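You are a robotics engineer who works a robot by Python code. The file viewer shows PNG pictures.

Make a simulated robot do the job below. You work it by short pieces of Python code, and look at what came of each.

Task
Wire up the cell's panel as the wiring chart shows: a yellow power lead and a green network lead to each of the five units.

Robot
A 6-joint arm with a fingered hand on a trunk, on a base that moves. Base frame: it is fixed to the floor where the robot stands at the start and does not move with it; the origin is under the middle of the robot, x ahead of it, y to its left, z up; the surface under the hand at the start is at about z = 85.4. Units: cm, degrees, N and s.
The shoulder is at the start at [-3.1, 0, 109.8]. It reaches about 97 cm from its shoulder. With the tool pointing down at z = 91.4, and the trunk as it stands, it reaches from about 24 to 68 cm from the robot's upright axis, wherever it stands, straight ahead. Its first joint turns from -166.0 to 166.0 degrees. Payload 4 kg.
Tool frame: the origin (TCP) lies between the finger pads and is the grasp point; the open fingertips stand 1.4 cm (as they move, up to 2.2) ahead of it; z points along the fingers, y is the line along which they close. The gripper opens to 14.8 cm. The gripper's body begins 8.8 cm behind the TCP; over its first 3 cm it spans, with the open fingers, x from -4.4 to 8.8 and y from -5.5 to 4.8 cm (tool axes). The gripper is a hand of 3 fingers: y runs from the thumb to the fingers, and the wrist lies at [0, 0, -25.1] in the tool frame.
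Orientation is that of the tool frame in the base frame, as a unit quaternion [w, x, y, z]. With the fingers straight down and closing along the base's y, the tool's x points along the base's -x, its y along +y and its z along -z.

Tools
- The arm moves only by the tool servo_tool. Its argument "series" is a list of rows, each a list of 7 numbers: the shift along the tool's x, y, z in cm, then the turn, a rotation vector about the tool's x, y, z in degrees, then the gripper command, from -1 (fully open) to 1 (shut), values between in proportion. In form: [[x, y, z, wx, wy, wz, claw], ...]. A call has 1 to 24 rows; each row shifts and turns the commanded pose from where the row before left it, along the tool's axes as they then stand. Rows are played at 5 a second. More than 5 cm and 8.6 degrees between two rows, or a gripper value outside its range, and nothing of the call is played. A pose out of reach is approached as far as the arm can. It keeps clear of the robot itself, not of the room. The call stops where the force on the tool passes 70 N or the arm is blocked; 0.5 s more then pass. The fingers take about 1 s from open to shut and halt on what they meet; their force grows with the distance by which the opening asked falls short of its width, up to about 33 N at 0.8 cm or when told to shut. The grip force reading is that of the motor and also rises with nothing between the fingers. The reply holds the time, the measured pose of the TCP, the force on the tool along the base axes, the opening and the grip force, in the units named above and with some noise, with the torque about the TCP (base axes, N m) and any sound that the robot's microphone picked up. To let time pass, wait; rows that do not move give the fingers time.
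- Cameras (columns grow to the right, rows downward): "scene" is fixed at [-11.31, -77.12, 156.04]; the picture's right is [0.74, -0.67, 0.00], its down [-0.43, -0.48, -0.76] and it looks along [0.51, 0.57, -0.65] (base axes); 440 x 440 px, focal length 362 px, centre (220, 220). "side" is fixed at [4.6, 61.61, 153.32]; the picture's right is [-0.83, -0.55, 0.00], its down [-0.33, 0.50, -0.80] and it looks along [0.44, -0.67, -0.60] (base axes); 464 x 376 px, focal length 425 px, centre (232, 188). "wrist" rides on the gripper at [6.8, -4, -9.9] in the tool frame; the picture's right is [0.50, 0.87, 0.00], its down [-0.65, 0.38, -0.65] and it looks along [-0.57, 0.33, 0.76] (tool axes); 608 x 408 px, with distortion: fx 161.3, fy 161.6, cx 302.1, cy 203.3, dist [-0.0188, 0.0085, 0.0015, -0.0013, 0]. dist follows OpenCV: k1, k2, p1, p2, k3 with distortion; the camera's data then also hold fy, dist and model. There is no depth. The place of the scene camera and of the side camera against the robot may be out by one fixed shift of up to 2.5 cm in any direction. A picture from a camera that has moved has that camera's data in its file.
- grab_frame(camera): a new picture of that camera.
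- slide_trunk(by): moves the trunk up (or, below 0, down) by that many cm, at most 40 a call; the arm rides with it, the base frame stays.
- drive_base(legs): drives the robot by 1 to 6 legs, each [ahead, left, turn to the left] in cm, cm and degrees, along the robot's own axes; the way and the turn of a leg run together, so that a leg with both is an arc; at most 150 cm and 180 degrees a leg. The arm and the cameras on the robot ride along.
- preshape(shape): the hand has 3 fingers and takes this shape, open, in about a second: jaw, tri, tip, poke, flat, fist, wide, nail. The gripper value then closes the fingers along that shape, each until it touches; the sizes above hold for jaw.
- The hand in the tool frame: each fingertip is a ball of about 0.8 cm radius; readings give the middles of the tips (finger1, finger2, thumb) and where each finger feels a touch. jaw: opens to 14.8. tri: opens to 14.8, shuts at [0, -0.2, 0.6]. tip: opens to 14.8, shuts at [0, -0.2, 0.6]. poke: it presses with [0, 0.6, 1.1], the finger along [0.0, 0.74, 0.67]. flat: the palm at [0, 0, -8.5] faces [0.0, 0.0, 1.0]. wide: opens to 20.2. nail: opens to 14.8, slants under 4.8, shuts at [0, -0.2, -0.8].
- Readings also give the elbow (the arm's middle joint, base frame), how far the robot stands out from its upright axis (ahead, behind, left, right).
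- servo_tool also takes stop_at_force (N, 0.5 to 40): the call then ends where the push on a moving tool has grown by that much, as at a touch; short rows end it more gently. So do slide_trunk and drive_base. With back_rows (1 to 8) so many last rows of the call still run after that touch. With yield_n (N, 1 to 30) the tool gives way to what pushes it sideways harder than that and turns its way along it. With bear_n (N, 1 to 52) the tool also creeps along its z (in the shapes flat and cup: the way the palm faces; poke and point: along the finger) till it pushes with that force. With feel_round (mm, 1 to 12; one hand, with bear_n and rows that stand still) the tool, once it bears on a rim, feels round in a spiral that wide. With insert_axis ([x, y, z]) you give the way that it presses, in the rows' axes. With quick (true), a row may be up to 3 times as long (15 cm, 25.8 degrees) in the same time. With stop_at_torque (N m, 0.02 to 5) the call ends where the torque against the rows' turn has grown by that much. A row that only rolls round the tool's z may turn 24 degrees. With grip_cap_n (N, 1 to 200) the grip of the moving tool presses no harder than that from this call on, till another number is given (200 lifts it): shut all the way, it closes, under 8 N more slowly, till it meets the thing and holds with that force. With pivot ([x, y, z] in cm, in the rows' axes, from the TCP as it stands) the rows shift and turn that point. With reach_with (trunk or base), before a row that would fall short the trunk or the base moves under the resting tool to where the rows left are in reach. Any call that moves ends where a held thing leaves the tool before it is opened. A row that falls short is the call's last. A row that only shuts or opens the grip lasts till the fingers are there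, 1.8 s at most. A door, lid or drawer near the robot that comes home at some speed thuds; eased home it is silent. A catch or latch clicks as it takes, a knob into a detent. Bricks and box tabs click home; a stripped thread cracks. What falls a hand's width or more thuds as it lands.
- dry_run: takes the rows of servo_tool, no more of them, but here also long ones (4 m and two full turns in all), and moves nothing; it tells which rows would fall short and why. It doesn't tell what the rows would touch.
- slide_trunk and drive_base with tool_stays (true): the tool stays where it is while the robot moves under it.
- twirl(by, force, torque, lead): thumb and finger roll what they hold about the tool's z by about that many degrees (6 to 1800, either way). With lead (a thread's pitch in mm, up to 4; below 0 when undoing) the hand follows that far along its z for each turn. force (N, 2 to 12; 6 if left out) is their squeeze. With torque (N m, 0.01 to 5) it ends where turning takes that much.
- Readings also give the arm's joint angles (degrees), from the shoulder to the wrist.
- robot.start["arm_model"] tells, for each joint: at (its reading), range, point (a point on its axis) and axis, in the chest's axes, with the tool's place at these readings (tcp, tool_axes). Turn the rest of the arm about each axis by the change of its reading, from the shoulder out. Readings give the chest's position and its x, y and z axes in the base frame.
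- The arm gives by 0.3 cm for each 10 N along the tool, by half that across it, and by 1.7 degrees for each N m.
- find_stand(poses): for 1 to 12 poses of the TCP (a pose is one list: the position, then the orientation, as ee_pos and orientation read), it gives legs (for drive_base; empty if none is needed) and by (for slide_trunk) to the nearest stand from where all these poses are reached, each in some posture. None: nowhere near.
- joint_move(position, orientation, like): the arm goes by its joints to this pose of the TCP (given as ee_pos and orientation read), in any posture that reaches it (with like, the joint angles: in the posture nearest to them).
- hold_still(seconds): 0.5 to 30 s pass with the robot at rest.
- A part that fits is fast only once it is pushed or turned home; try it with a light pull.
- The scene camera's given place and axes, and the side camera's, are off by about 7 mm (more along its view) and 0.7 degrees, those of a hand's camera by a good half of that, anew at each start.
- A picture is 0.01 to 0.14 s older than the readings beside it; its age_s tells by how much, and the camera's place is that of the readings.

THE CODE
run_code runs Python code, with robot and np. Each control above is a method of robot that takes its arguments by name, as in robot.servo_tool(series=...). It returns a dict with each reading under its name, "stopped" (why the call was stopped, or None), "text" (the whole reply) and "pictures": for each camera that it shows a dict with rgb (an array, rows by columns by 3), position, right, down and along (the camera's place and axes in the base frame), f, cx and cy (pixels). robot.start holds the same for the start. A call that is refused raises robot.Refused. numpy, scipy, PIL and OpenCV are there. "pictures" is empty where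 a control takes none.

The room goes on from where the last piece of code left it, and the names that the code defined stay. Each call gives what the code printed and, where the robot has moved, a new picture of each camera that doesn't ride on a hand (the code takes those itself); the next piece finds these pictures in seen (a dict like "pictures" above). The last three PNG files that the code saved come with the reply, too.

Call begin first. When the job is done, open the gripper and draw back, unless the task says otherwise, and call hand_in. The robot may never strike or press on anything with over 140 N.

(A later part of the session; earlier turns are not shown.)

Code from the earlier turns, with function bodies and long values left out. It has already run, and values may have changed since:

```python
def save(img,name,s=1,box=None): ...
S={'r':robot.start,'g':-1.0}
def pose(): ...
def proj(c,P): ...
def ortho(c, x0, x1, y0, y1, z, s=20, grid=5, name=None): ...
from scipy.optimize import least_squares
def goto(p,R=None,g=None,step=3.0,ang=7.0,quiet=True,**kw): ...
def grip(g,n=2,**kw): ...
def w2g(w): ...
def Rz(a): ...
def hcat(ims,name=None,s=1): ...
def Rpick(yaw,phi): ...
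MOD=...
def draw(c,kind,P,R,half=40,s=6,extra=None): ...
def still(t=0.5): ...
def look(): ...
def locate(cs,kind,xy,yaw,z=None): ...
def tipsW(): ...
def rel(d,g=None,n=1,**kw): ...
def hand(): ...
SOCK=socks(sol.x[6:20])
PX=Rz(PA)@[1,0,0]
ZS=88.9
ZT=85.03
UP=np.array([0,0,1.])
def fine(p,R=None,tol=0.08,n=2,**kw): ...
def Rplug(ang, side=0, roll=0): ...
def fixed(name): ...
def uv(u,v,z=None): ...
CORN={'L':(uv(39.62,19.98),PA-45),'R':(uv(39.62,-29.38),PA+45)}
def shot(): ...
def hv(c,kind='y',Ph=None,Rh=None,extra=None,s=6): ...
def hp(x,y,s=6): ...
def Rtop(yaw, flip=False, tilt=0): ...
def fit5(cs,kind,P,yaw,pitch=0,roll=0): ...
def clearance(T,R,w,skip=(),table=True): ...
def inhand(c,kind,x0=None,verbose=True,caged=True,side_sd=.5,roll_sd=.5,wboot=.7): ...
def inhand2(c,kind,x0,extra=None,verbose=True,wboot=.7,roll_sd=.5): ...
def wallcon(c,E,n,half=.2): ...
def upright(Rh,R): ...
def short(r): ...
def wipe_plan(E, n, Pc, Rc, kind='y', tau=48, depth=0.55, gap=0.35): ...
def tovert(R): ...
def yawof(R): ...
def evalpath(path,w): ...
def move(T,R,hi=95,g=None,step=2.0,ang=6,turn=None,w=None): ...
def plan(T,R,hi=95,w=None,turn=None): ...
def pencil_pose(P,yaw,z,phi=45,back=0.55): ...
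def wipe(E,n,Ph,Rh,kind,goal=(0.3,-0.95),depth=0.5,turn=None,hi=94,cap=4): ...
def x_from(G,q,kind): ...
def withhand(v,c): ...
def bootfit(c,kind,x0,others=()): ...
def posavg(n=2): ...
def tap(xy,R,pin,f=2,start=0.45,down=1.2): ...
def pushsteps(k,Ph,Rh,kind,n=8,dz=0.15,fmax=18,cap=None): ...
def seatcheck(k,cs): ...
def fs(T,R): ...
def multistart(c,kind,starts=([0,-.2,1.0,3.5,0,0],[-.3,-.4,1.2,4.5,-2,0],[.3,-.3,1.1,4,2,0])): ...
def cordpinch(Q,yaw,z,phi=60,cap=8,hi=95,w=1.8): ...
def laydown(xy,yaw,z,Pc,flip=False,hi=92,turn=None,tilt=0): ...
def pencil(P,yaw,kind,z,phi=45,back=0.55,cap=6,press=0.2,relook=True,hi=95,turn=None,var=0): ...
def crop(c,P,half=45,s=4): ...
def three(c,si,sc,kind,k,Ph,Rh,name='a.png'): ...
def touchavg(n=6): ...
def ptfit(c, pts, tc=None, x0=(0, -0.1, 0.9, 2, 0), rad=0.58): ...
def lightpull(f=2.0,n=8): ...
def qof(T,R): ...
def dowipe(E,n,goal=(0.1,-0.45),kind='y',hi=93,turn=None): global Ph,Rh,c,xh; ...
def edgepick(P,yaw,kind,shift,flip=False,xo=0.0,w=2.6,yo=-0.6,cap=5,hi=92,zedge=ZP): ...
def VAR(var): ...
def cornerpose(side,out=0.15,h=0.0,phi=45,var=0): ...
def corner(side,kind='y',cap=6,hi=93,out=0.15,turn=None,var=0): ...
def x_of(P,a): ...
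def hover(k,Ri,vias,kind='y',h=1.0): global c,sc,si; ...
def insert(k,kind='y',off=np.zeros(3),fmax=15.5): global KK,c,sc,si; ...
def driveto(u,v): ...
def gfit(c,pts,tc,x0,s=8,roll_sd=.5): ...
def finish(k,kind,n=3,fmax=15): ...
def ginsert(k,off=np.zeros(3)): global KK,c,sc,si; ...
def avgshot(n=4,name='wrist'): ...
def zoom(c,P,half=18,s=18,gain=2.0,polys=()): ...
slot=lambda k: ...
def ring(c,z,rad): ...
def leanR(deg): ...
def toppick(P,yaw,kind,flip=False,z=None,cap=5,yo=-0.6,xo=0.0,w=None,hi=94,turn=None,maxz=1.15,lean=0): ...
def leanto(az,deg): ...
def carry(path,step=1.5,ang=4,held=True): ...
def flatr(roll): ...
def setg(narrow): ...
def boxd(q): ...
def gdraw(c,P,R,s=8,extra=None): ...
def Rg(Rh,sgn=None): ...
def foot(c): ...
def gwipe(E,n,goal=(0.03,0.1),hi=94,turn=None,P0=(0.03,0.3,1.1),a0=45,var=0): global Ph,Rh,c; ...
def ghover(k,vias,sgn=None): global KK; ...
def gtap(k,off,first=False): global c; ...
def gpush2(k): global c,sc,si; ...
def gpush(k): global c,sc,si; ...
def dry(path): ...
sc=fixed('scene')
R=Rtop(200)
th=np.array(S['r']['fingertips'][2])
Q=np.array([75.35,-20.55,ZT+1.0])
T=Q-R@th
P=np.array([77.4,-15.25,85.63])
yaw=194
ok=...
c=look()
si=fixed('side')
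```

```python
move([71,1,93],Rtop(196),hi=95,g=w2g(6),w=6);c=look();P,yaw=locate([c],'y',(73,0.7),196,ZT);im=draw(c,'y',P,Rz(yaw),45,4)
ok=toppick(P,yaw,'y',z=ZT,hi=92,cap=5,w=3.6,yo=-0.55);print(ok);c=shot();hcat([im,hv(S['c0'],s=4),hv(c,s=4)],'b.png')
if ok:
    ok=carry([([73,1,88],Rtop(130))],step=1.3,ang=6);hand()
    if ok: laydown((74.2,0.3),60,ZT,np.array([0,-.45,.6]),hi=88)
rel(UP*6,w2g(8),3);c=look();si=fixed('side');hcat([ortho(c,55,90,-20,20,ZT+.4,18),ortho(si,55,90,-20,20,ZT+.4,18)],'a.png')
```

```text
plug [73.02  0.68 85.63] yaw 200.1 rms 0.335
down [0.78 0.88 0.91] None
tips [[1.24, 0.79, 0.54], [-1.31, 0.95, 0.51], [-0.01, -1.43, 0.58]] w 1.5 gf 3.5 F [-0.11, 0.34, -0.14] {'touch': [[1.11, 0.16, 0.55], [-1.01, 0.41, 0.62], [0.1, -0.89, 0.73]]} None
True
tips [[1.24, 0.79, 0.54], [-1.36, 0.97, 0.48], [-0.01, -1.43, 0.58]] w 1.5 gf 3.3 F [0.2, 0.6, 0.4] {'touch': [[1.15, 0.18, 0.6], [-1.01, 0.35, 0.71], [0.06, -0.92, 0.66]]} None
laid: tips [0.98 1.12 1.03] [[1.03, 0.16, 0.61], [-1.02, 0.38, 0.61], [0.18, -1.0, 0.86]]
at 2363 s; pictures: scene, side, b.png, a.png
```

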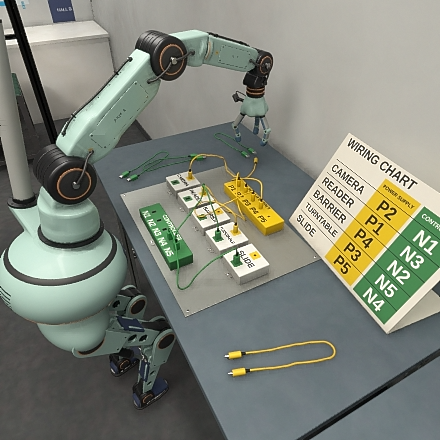

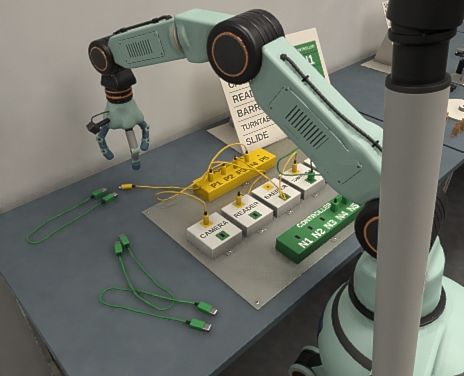

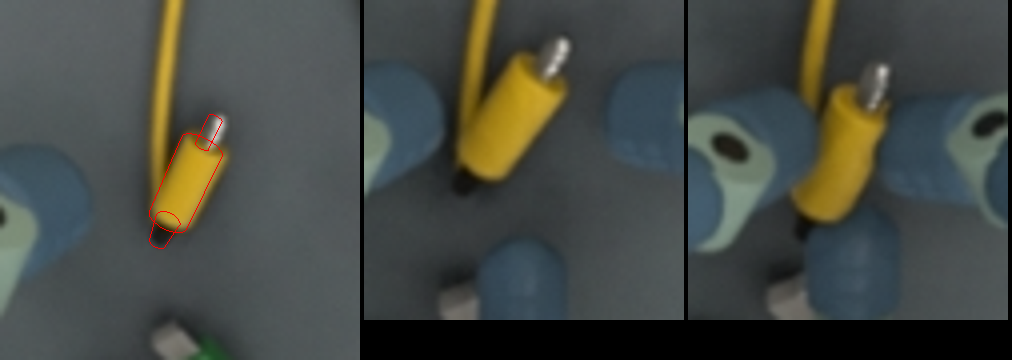

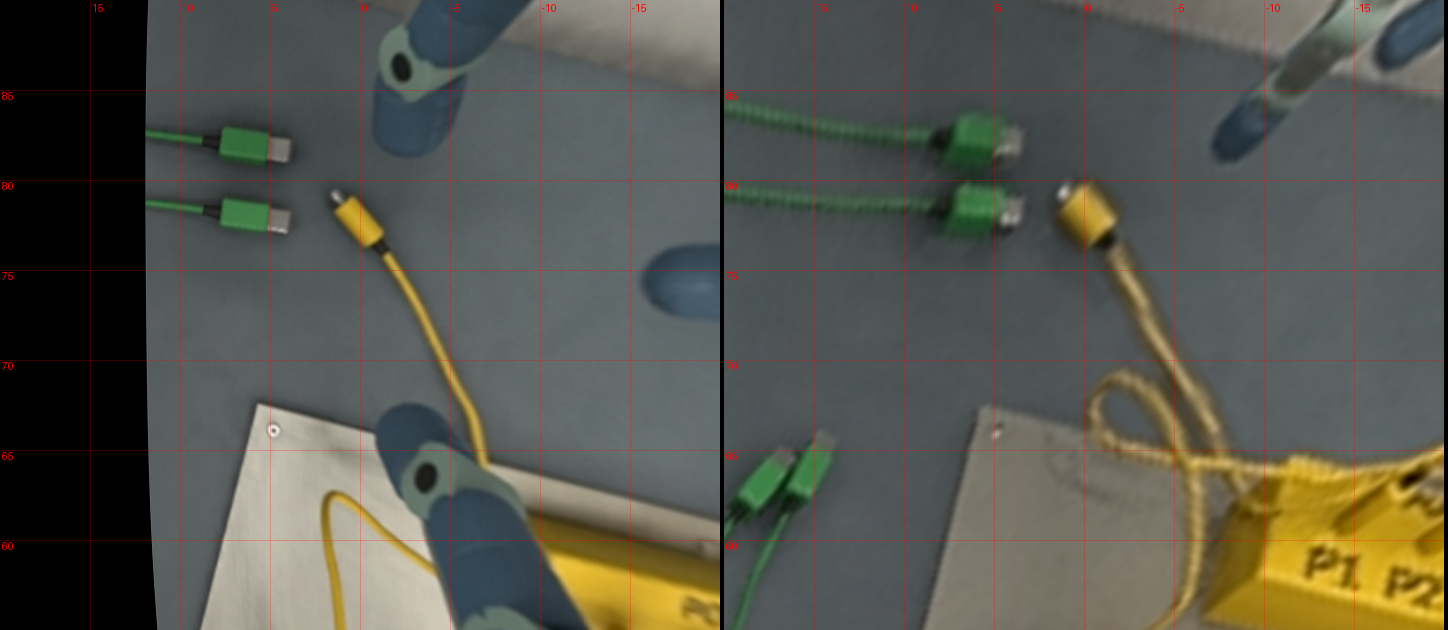

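```python
Pg,yg=locate([c,si],'g',(78,6.5),-96,ZT);ag=Rz(yg)[:,0]
P,yaw=locate([c,si],'y',(77.7,0),40,ZT)
CORN['GC']=(np.array([*(Pg+ag*1.55)[:2],ZT+1.15]),yg+180)
T,R=pencil_pose(P,yaw,ZT);print(qof(T+UP*5,R),qof(*cornerpose('GC')),clearance(T,R,2.3,table=False))
ok=pencil(P,yaw,'y',ZT,hi=94);print(ok)
if ok:
    ok=corner('GC',hi=88.8,out=0.15);print(ok)
    hcat(S['ims']+[hv(S['c'],s=6)],'b.png')
```

```text
plug [77.99  6.47 85.61] yaw -98.7 rms 0.110
plug [77.63  0.13 85.63] yaw 40.8 rms 0.221
(array([  15.,   35.,    0.,   92., -106.,  -40., -114.]), np.float64(0.0), 55) (array([12., 53.,  0., 59., 50., 71., 64.]), np.float64(0.0), 44) [(3.23, 'panel', 'f2.2'), (6.01, 'psu', 'body')]
clear [(3.22, 'panel', 'f2.2'), (6.01, 'psu', 'body')]
plug [77.54  0.37 85.63] yaw 40.4 rms 0.138
down [0.94 0.86 2.7 ] [[1.04, 1.18, 1.37], [-1.11, 1.19, 1.43], None]
tips [[1.14, 0.37, 0.54], [-1.19, 0.38, 0.52], [-0.03, -0.78, 0.35]] w 0.73 gf 5.4 F [0.08, -0.21, -0.17] {'touch': [[0.65, 0.66, 0.7], [-0.6, 0.58, 0.72], [-0.05, -0.2, 0.94]]} None
True
clear [(0.44, 'table', 'f1.0'), (5.03, 'wall', 'cam')]
on corner [-0.19  0.07  1.16]
sunk [0.6  0.68 2.  ] [None, None, [-0.01, -0.88, 0.98]] [-0.1, -1.6, 7.8] None
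tips [[1.02, 0.46, 0.59], [-1.12, 0.55, 0.63], [-0.01, -1.49, 0.64]] w 1.2 gf 5.6 F [-0.04, -0.52, 2.65] {'touch': [[0.56, 0.16, 0.76], [-0.6, 0.47, 0.9], [0.05, -1.09, 0.97]]} None
tips [[0.94, 0.28, 0.49], [-1.02, 0.47, 0.51], [0.0, -1.23, 0.37]] w 1.11 gf 5.8 F [0.35, 0.16, 0.03] {'touch': [[0.38, 0.2, 0.75], [-0.39, 0.23, 0.71], [-0.05, -0.7, 0.7]]} None
True
at 2396 s; pictures: scene, side, a.png, b.png
```

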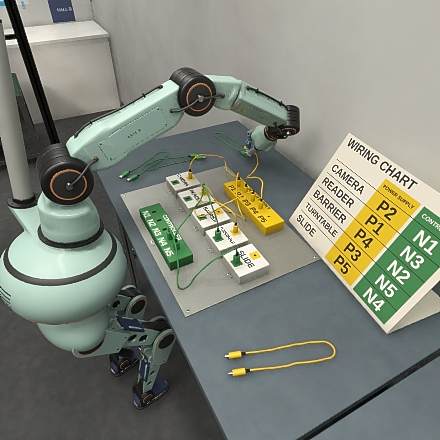

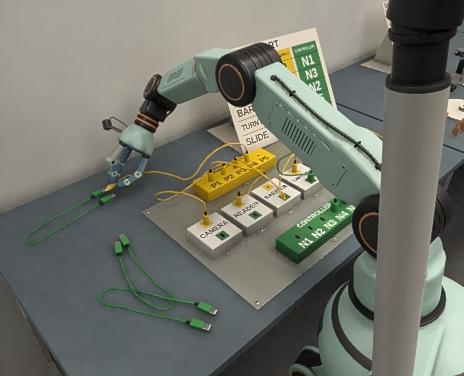

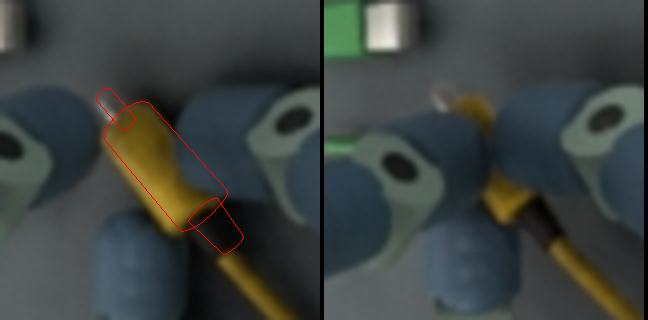

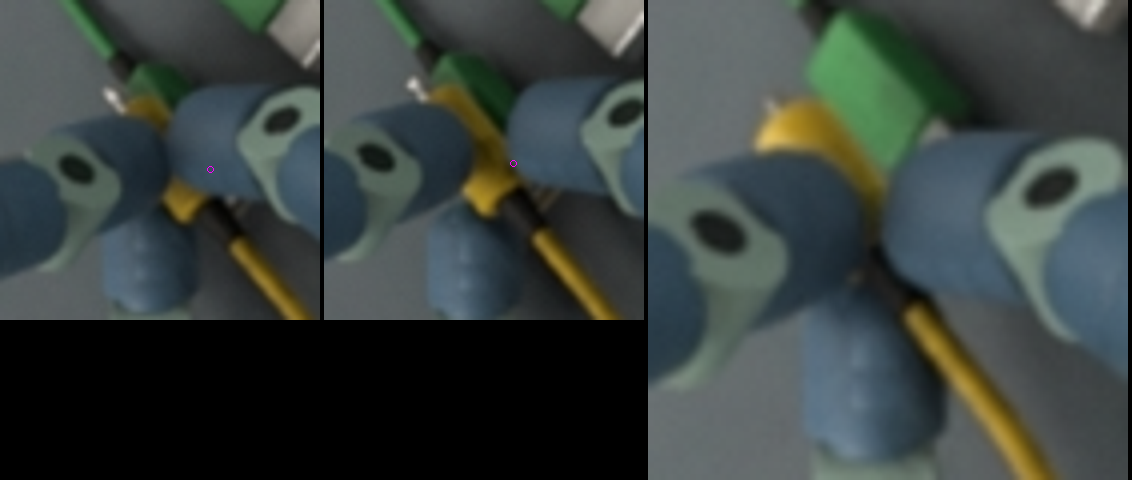

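```python
grip(1,1,grip_cap_n=5);tc,tp_=touchavg(4);print(tc,tp_);c=avgshot(2);si=fixed('side');hand()
hcat([hv(c,s=8),crop(si,pose()[0],20,16)],'a.png')
```

```text
[[ 0.39  0.15  0.71]
 [-0.37  0.25  0.67]
 [ 0.02 -0.69  0.67]] [[ 0.92  0.41  0.54]
 [-1.02  0.47  0.48]
 [ 0.   -1.16  0.45]]
tips [[0.93, 0.43, 0.67], [-1.02, 0.47, 0.48], [0.0, -1.16, 0.45]] w 1.05 gf 4.9 F [-0.1, 0.23, -0.21] {'touch': [[0.36, 0.18, 0.75], [-0.34, 0.32, 0.73], [0.0, -0.7, 0.73]]} None
at 2399 s; pictures: scene, side, a.png
```

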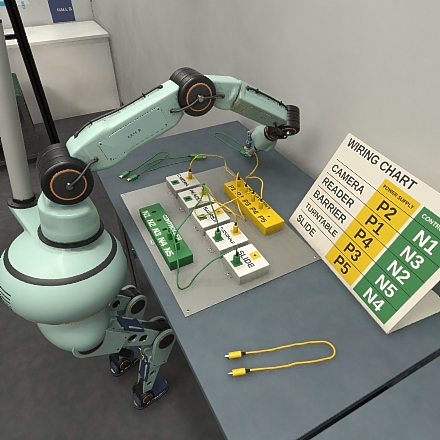

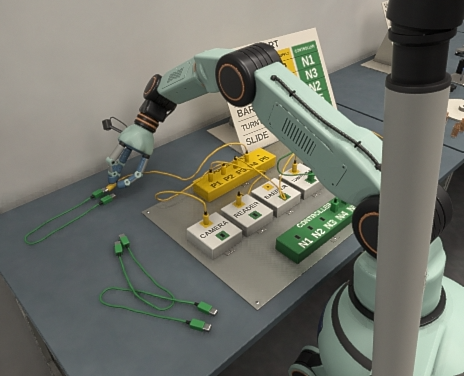

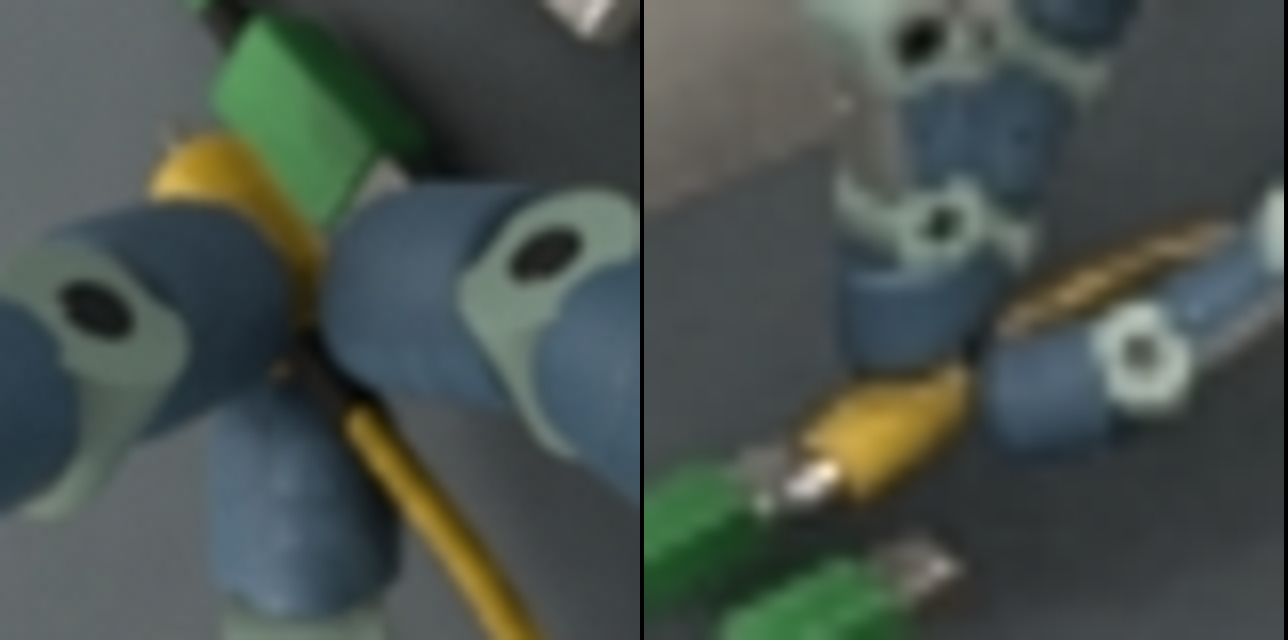

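```python
def spix(c,P,half,s,x,y):
    u,v=proj(c,P)[0];return np.array([int(u)-half+x/s-.5,int(v)-half+y/s-.5])
def ptfit2(c,pts,others,x0):
    W=lambda q:c['tp']+c['tR']@q
    def f(x):
        a=Rplug(x[3]*10,x[4]*10)[:,0];o=[(proj(c,W(x[:3]+s*a))[0]-p)/sd for s,p,sd in pts]
        o+=[(proj(v,W(x[:3]+s*a))[0]-p)/sd for v,s,p,sd in others]
        m=tc[:2].mean(0);o.append([(np.linalg.norm(np.cross(tc[j]-x[:3],a))-.38)/.06 for j in (0,1)]+[((m-x[:3])@a+1.5)/.2])
        return np.concatenate(o)
    s=least_squares(f,x0);x=s.x;R=Rplug(x[3]*10,x[4]*10);print('ptfit2',x*[1,1,1,10,10],'res',s.fun,'tip',x[:3]+2.2*R[:,0]);return x[:3],R,np.r_[x,0]
p=pose()[0]
Ph,Rh,xh=ptfit2(c,[(2.2,hp(172,140,8),1),(-2.3,hp(364,414,8),.7)],[(si,2.2,spix(si,p,20,16,798-644,490),1.)],(0,-.7,1.8,4,0))
hv(c,'y',Ph,Rh,s=6).save('d.png')
ok=carry([([74,2,92],Rpick(95,60)),([68,-8,95],Rtop(45)),([64,-16,96],Rtop(76))],step=1.2,ang=5);hand()
if ok: dowipe(uv(62,-2.5,ZS),-PX,goal=(0,-0.7),hi=94)
```

```text
ptfit2 [-0.12 -0.74  1.83 32.27 -3.78] res [-0.04 -0.24  0.66 -0.02 -0.53  1.28  0.99  0.55  0.17] tip [-0.26 -1.91  3.69]
tips [[0.89, 0.44, 0.55], [-1.02, 0.47, 0.48], [-0.05, -1.21, 0.41]] w 1.13 gf 5.0 F [0.1, 0.1, 0.2] {'touch': [[0.42, 0.14, 0.69], [-0.42, 0.28, 0.62], [0.02, -0.76, 0.68]]} None
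wipe dist 1.24 [(1.95, 'P2', 'f3.1'), (1.96, 'psu', 'f3.0tip')]
tips [[0.89, 0.24, 0.5], [-1.0, 0.44, 0.46], [0.07, -1.04, 0.37]] w 1.0 gf 3.7 F [0.27, -0.02, -0.14] {'touch': [[0.34, 0.12, 0.78], [-0.35, 0.18, 0.62], [-0.12, -0.7, 0.9]]} None
tips [[0.82, 0.28, 0.51], [-1.01, 0.44, 0.46], [0.07, -1.04, 0.37]] w 0.94 gf 5.3 F [-0.18, 0.12, -0.12] {'touch': [[0.4, 0.06, 0.73], [-0.49, 0.19, 0.63], [-0.07, -0.74, 0.81]]} None
in hand [-0.34 -0.53  2.89 11.24 -4.37 -0.  ] rms 0.178 pri [-1.57 -2.06 -1.56 -0.   -0.02 -0.24] tip [-0.51 -0.95  5.04]
at 2415 s; pictures: scene, side, d.png, a.png
```

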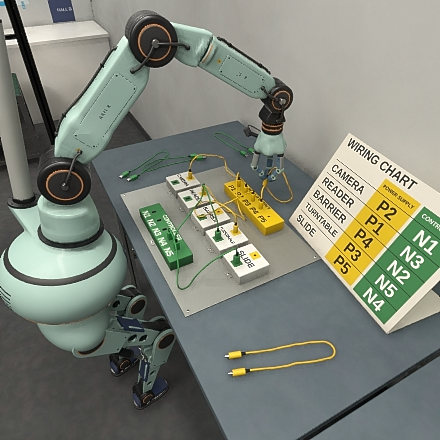

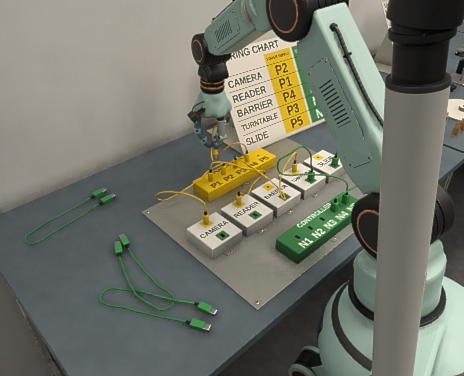

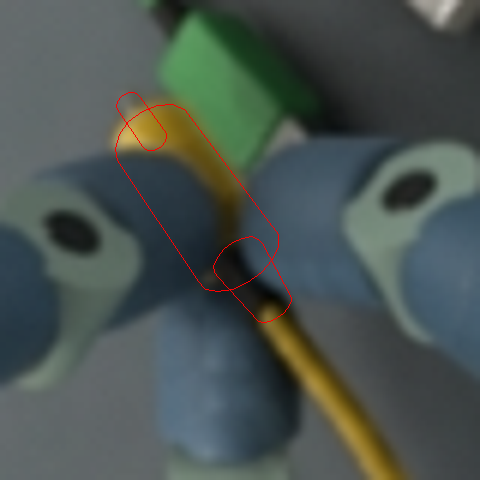

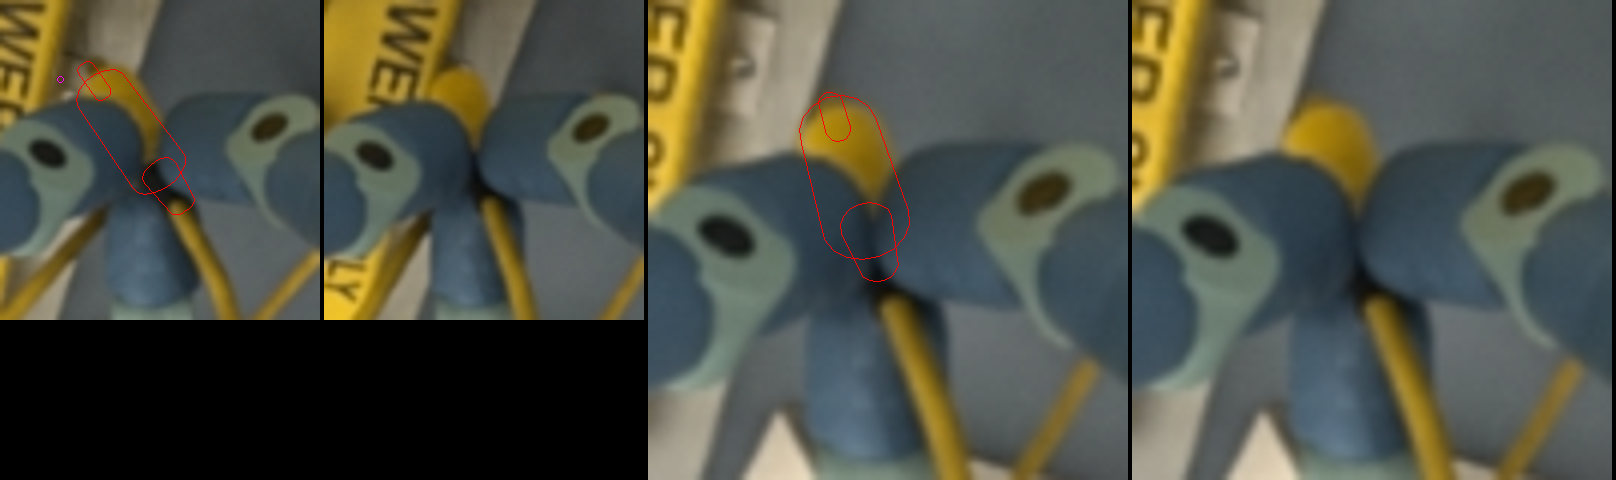

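```python
still();c=avgshot(3);si=avgshot(3,'side');sc=avgshot(3,'scene');hand()
print(pose(),S['r']['joint angles'],MOD['y'].keys())
Pw=c['tp']+c['tR']@np.array([-.15,-.5,2.1])
hcat([hv(c,s=8),zoom(si,Pw,18,16,1.2),zoom(sc,Pw,18,16,1.2)],'a.png')
hcat([si['rgb'],sc['rgb']],'b.png',2)
save(c['rgb'],'c.png',2)
```

```text
tips [[0.82, 0.28, 0.51], [-1.01, 0.44, 0.46], [0.07, -1.04, 0.37]] w 0.94 gf 5.1 F [0.0, -0.12, -0.27] {'touch': [[0.27, 0.12, 0.66], [-0.37, 0.19, 0.6], [0.01, -0.63, 0.77]]} None
(array([ 62.34, -18.62,  94.95]), array([[ 0.44,  0.9 ,  0.01],
       [ 0.9 , -0.44,  0.  ],
       [ 0.  ,  0.  , -1.  ]])) [23.0, 26.9, 0.0, 87.6, 4.8, 56.6, 0.9] dict_keys(['body', 'tip', 'boot', 'h', 'L'])
at 2416 s; pictures: scene, side, a.png, b.png, c.png
```

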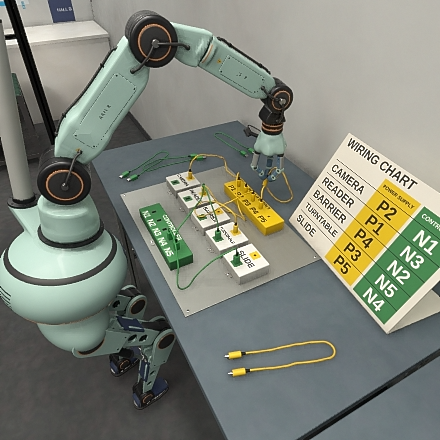

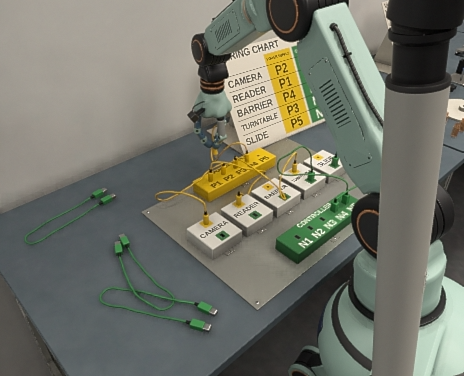

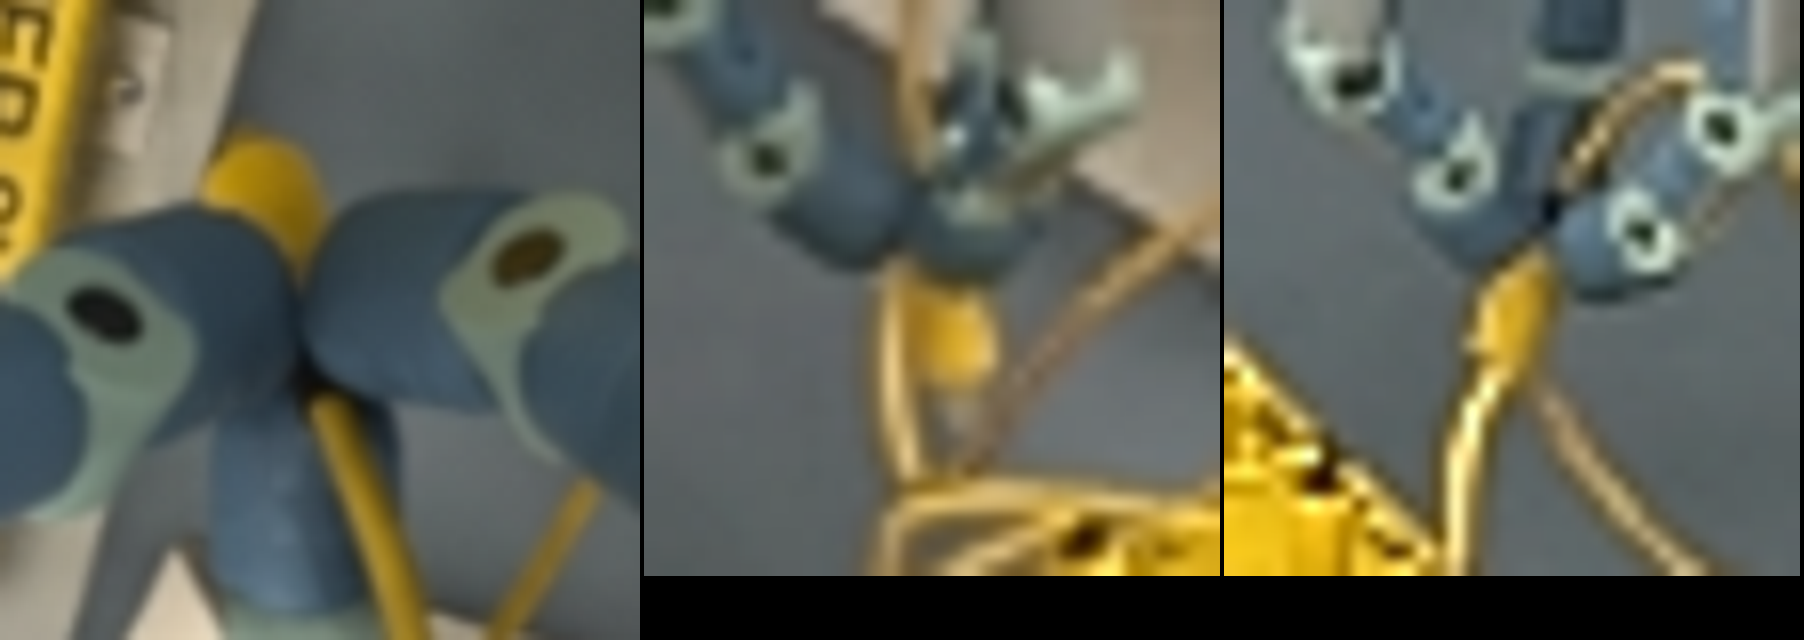

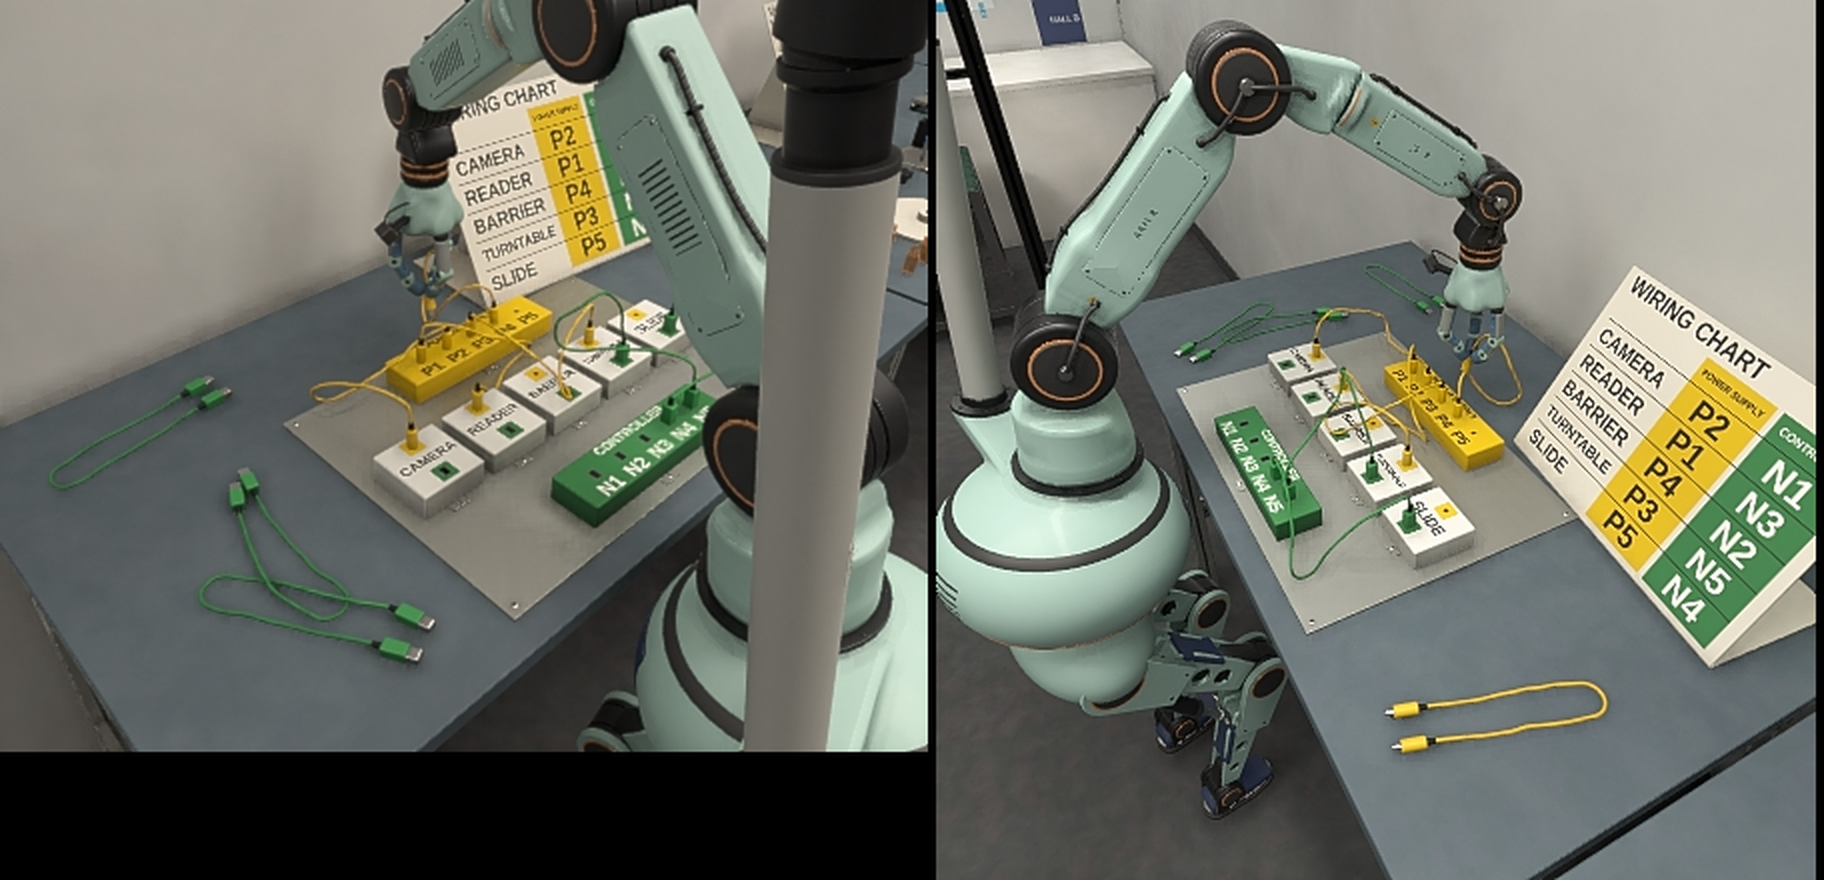

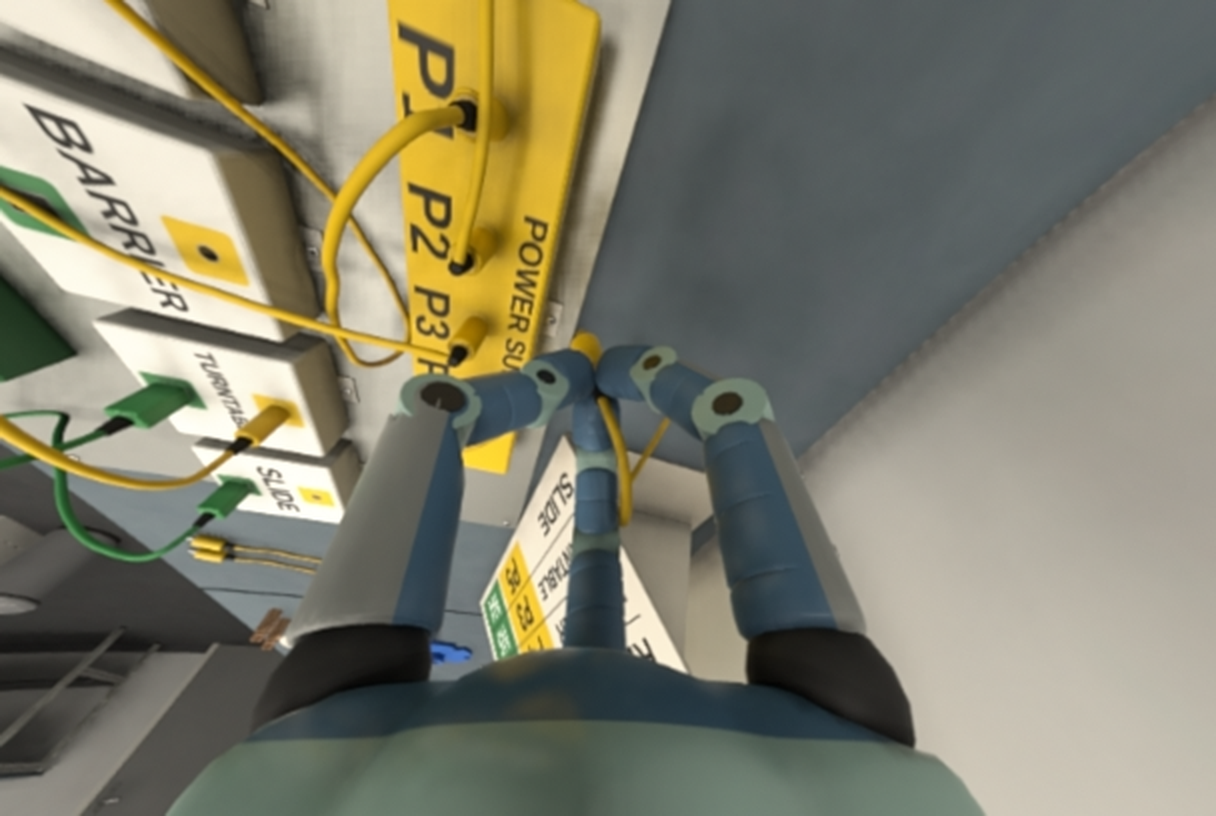

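```python
for k in ('body','tip','boot'): print(k,MOD['y'][k].min(0),MOD['y'][k].max(0))
tc,tp_=touchavg(4);print(tc,tp_)
oth=[(si,2.2,spix(si,Pw,18,16,318,432),.6),(si,1.3,spix(si,Pw,18,16,313,368),.6),(sc,0.3,spix(sc,Pw,18,16,290,335),1.0)]
Ph,Rh,xh=ptfit2(c,[(1.3,hp(265,180,8),.7),(-2.3,hp(325,403,8),.7)],oth,[-.15,-.5,2.1,2,0])
Pw2=c['tp']+c['tR']@Ph;Rw=c['tR']@Rh
hcat([hv(c,'y',Ph,Rh,s=8),draw(si,'y',Pw2,Rw,18,16),draw(sc,'y',Pw2,Rw,18,16)],'a.png')
```

```text
body [-1.3  -0.63 -0.63] [1.3  0.63 0.63]
tip [ 1.3 -0.2 -0.2] [2.2 0.2 0.2]
boot [-2.25 -0.38 -0.38] [-1.3   0.38  0.38]
[[ 0.3   0.12  0.75]
 [-0.36  0.23  0.59]
 [ 0.03 -0.69  0.78]] [[ 0.82  0.28  0.51]
 [-1.01  0.44  0.46]
 [ 0.07 -1.04  0.37]]
ptfit2 [-0.08 -0.46  2.19 14.24  0.21] res [ 0.08  0.02  0.51 -0.16  0.07 -0.6  -0.15  0.87  0.5  -1.47  0.86  0.24 -0.64] tip [-0.07 -1.    4.32]
at 2418 s; pictures: scene, side, a.png
```

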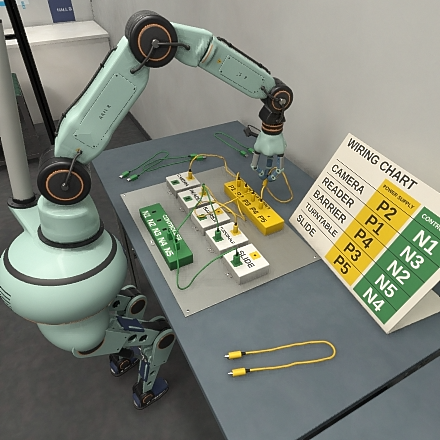

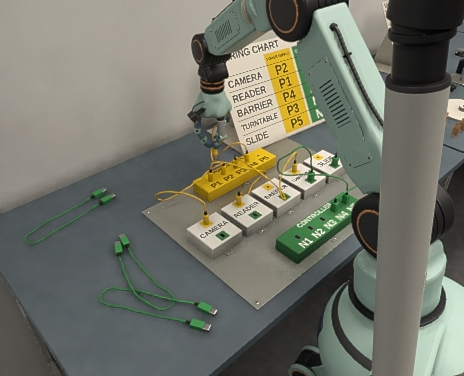

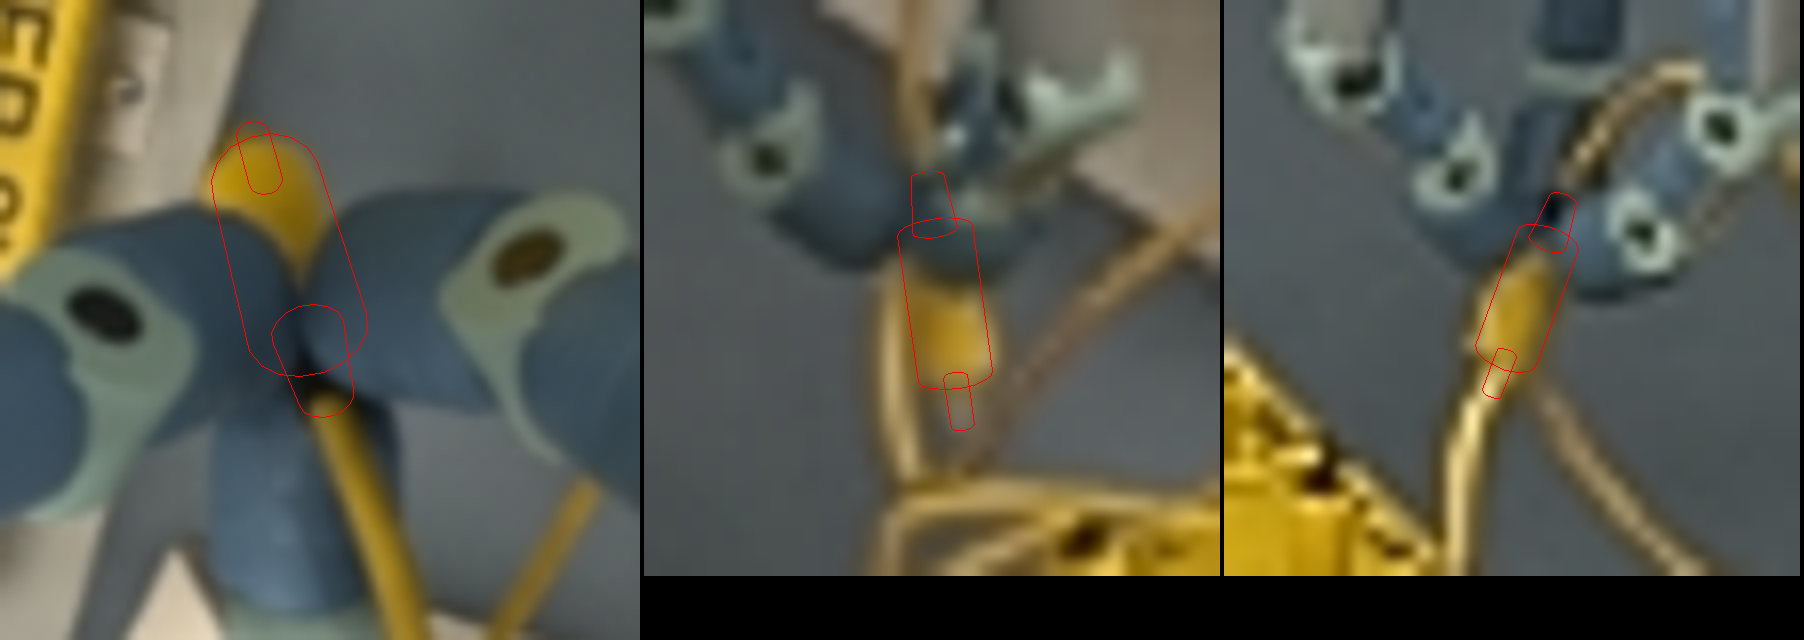

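```python
Ri=upright(Rh,pose()[1]);pin=Ph+2.2*Rh[:,0]
T=SOCK['Y3']-Ri@pin;print(T,clearance(T-UP*.9,Ri,1.0),qof(T,Ri))
p0=pose()[0]
hover('Y3',Ri,[[p0[0],p0[1],104],uv(56,-3.5,106),[T[0],T[1],104]],h=1.2)
hcat([si['rgb'],sc['rgb']],'b.png',2);save(c['rgb'],'c.png',2)
```

```text
[ 44.16 -16.02  93.33] [(1.84, 'unit3', 'f3.0tip'), (4.8, 'unit4', 'f2.0tip')] (array([ 31.,   1.,   0., 136.,  16.,  21., -17.]), np.float64(0.0), 11)
tips [[0.76, 0.2, 0.43], [-0.98, 0.56, 0.54], [0.02, -1.05, 0.4]] w 0.99 gf 4.9 F [0.28, 0.04, -0.11] {'touch': [[0.24, 0.13, 0.56], [-0.47, 0.16, 0.62], [0.02, -0.59, 0.83]]} None
sockoff [-0.04  0.02  0.  ]
at 2437 s; pictures: scene, side, a.png, b.png, c.png
```

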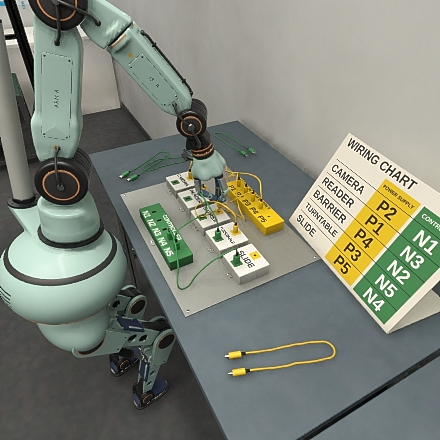

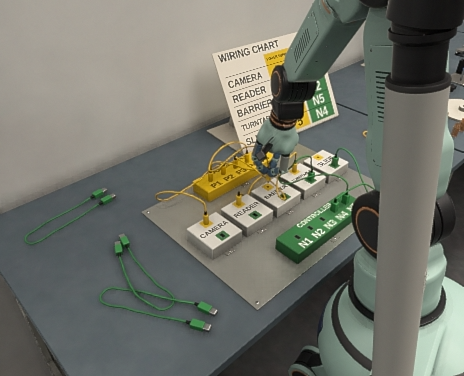

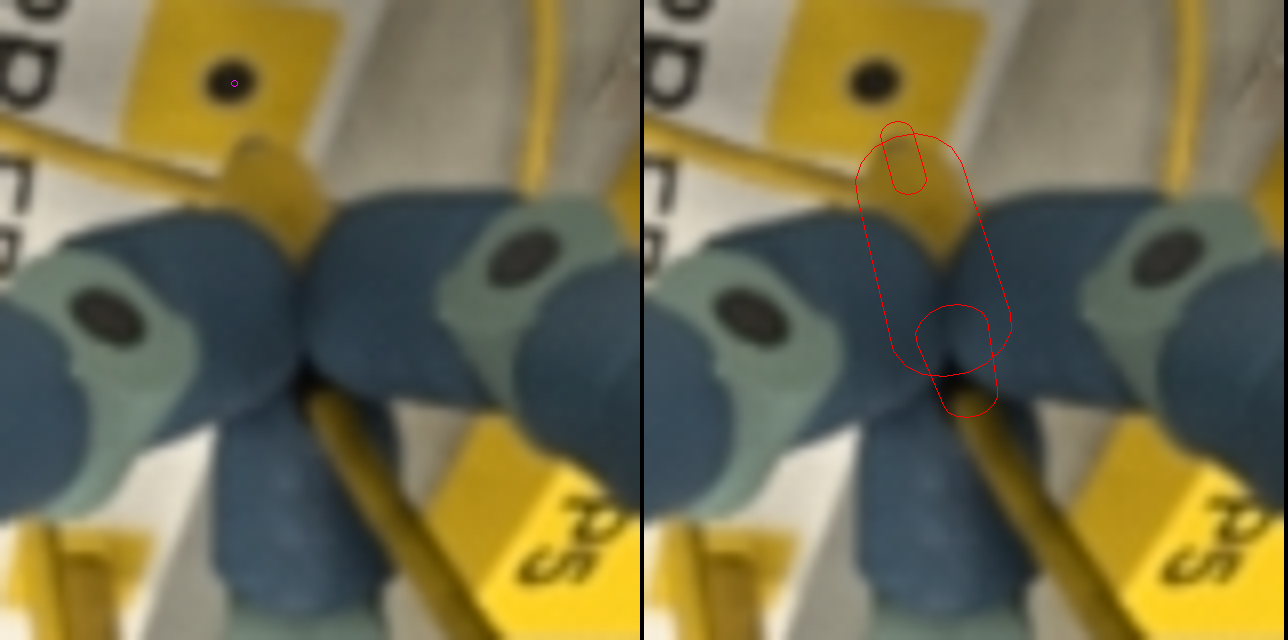

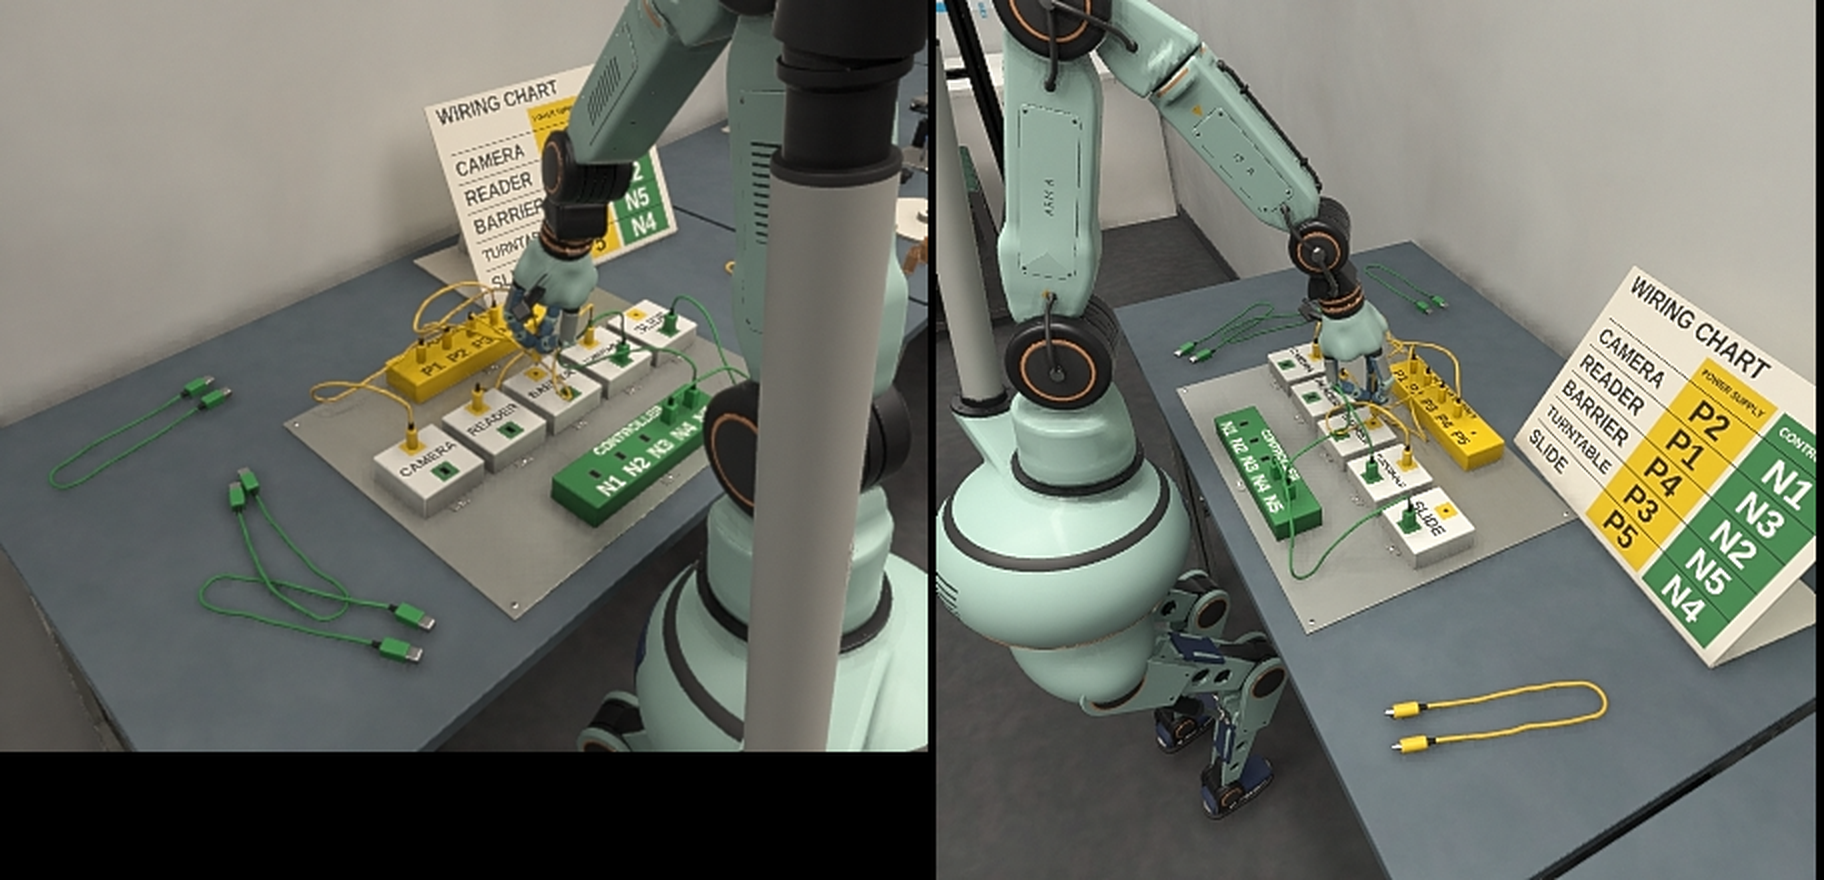

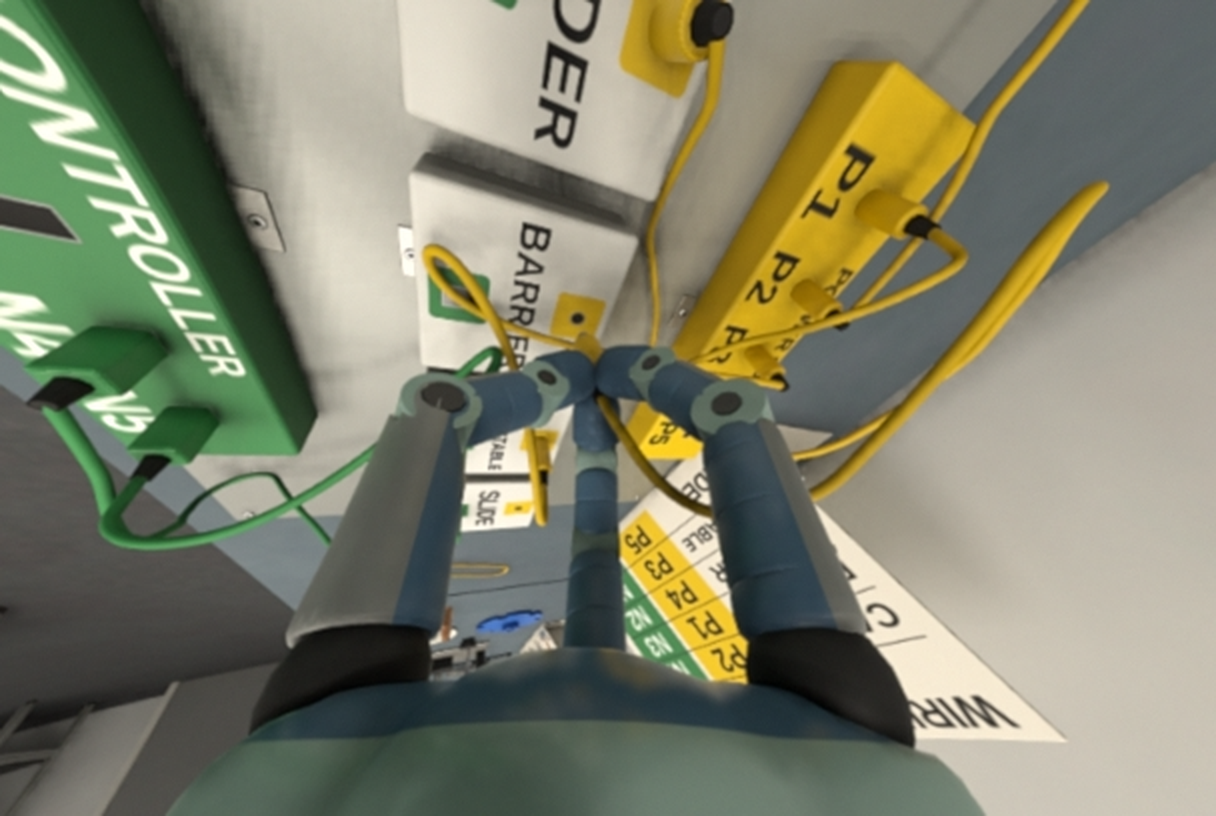

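```python
KK='Y3';Ri=upright(Rh,pose()[1]);pin=Ph+2.2*Rh[:,0]
dz=tap(SOCK['Y3'][:2],Ri,pin,f=2,start=0.6,down=1.1);c=avgshot(2);hand();si=fixed('side');sc=fixed('scene')
three(c,si,sc,'y','Y3',Ph,Rh);hv(c,s=10,extra=[SOCK['Y3']]).save('b.png')
```

```text
tap at [0. 0.] -> tip off [-0.18 -0.03 -0.2 ] F [-0.29  0.4  -0.18] stopped
tips [[0.76, 0.2, 0.43], [-0.98, 0.56, 0.54], [0.02, -1.05, 0.4]] w 0.99 gf 5.2 F [-0.18, 0.46, -0.18] {'touch': [[0.32, 0.06, 0.7], [-0.42, 0.3, 0.53], [0.09, -0.63, 0.79]]} None
at 2443 s; pictures: scene, side, a.png, b.png
```

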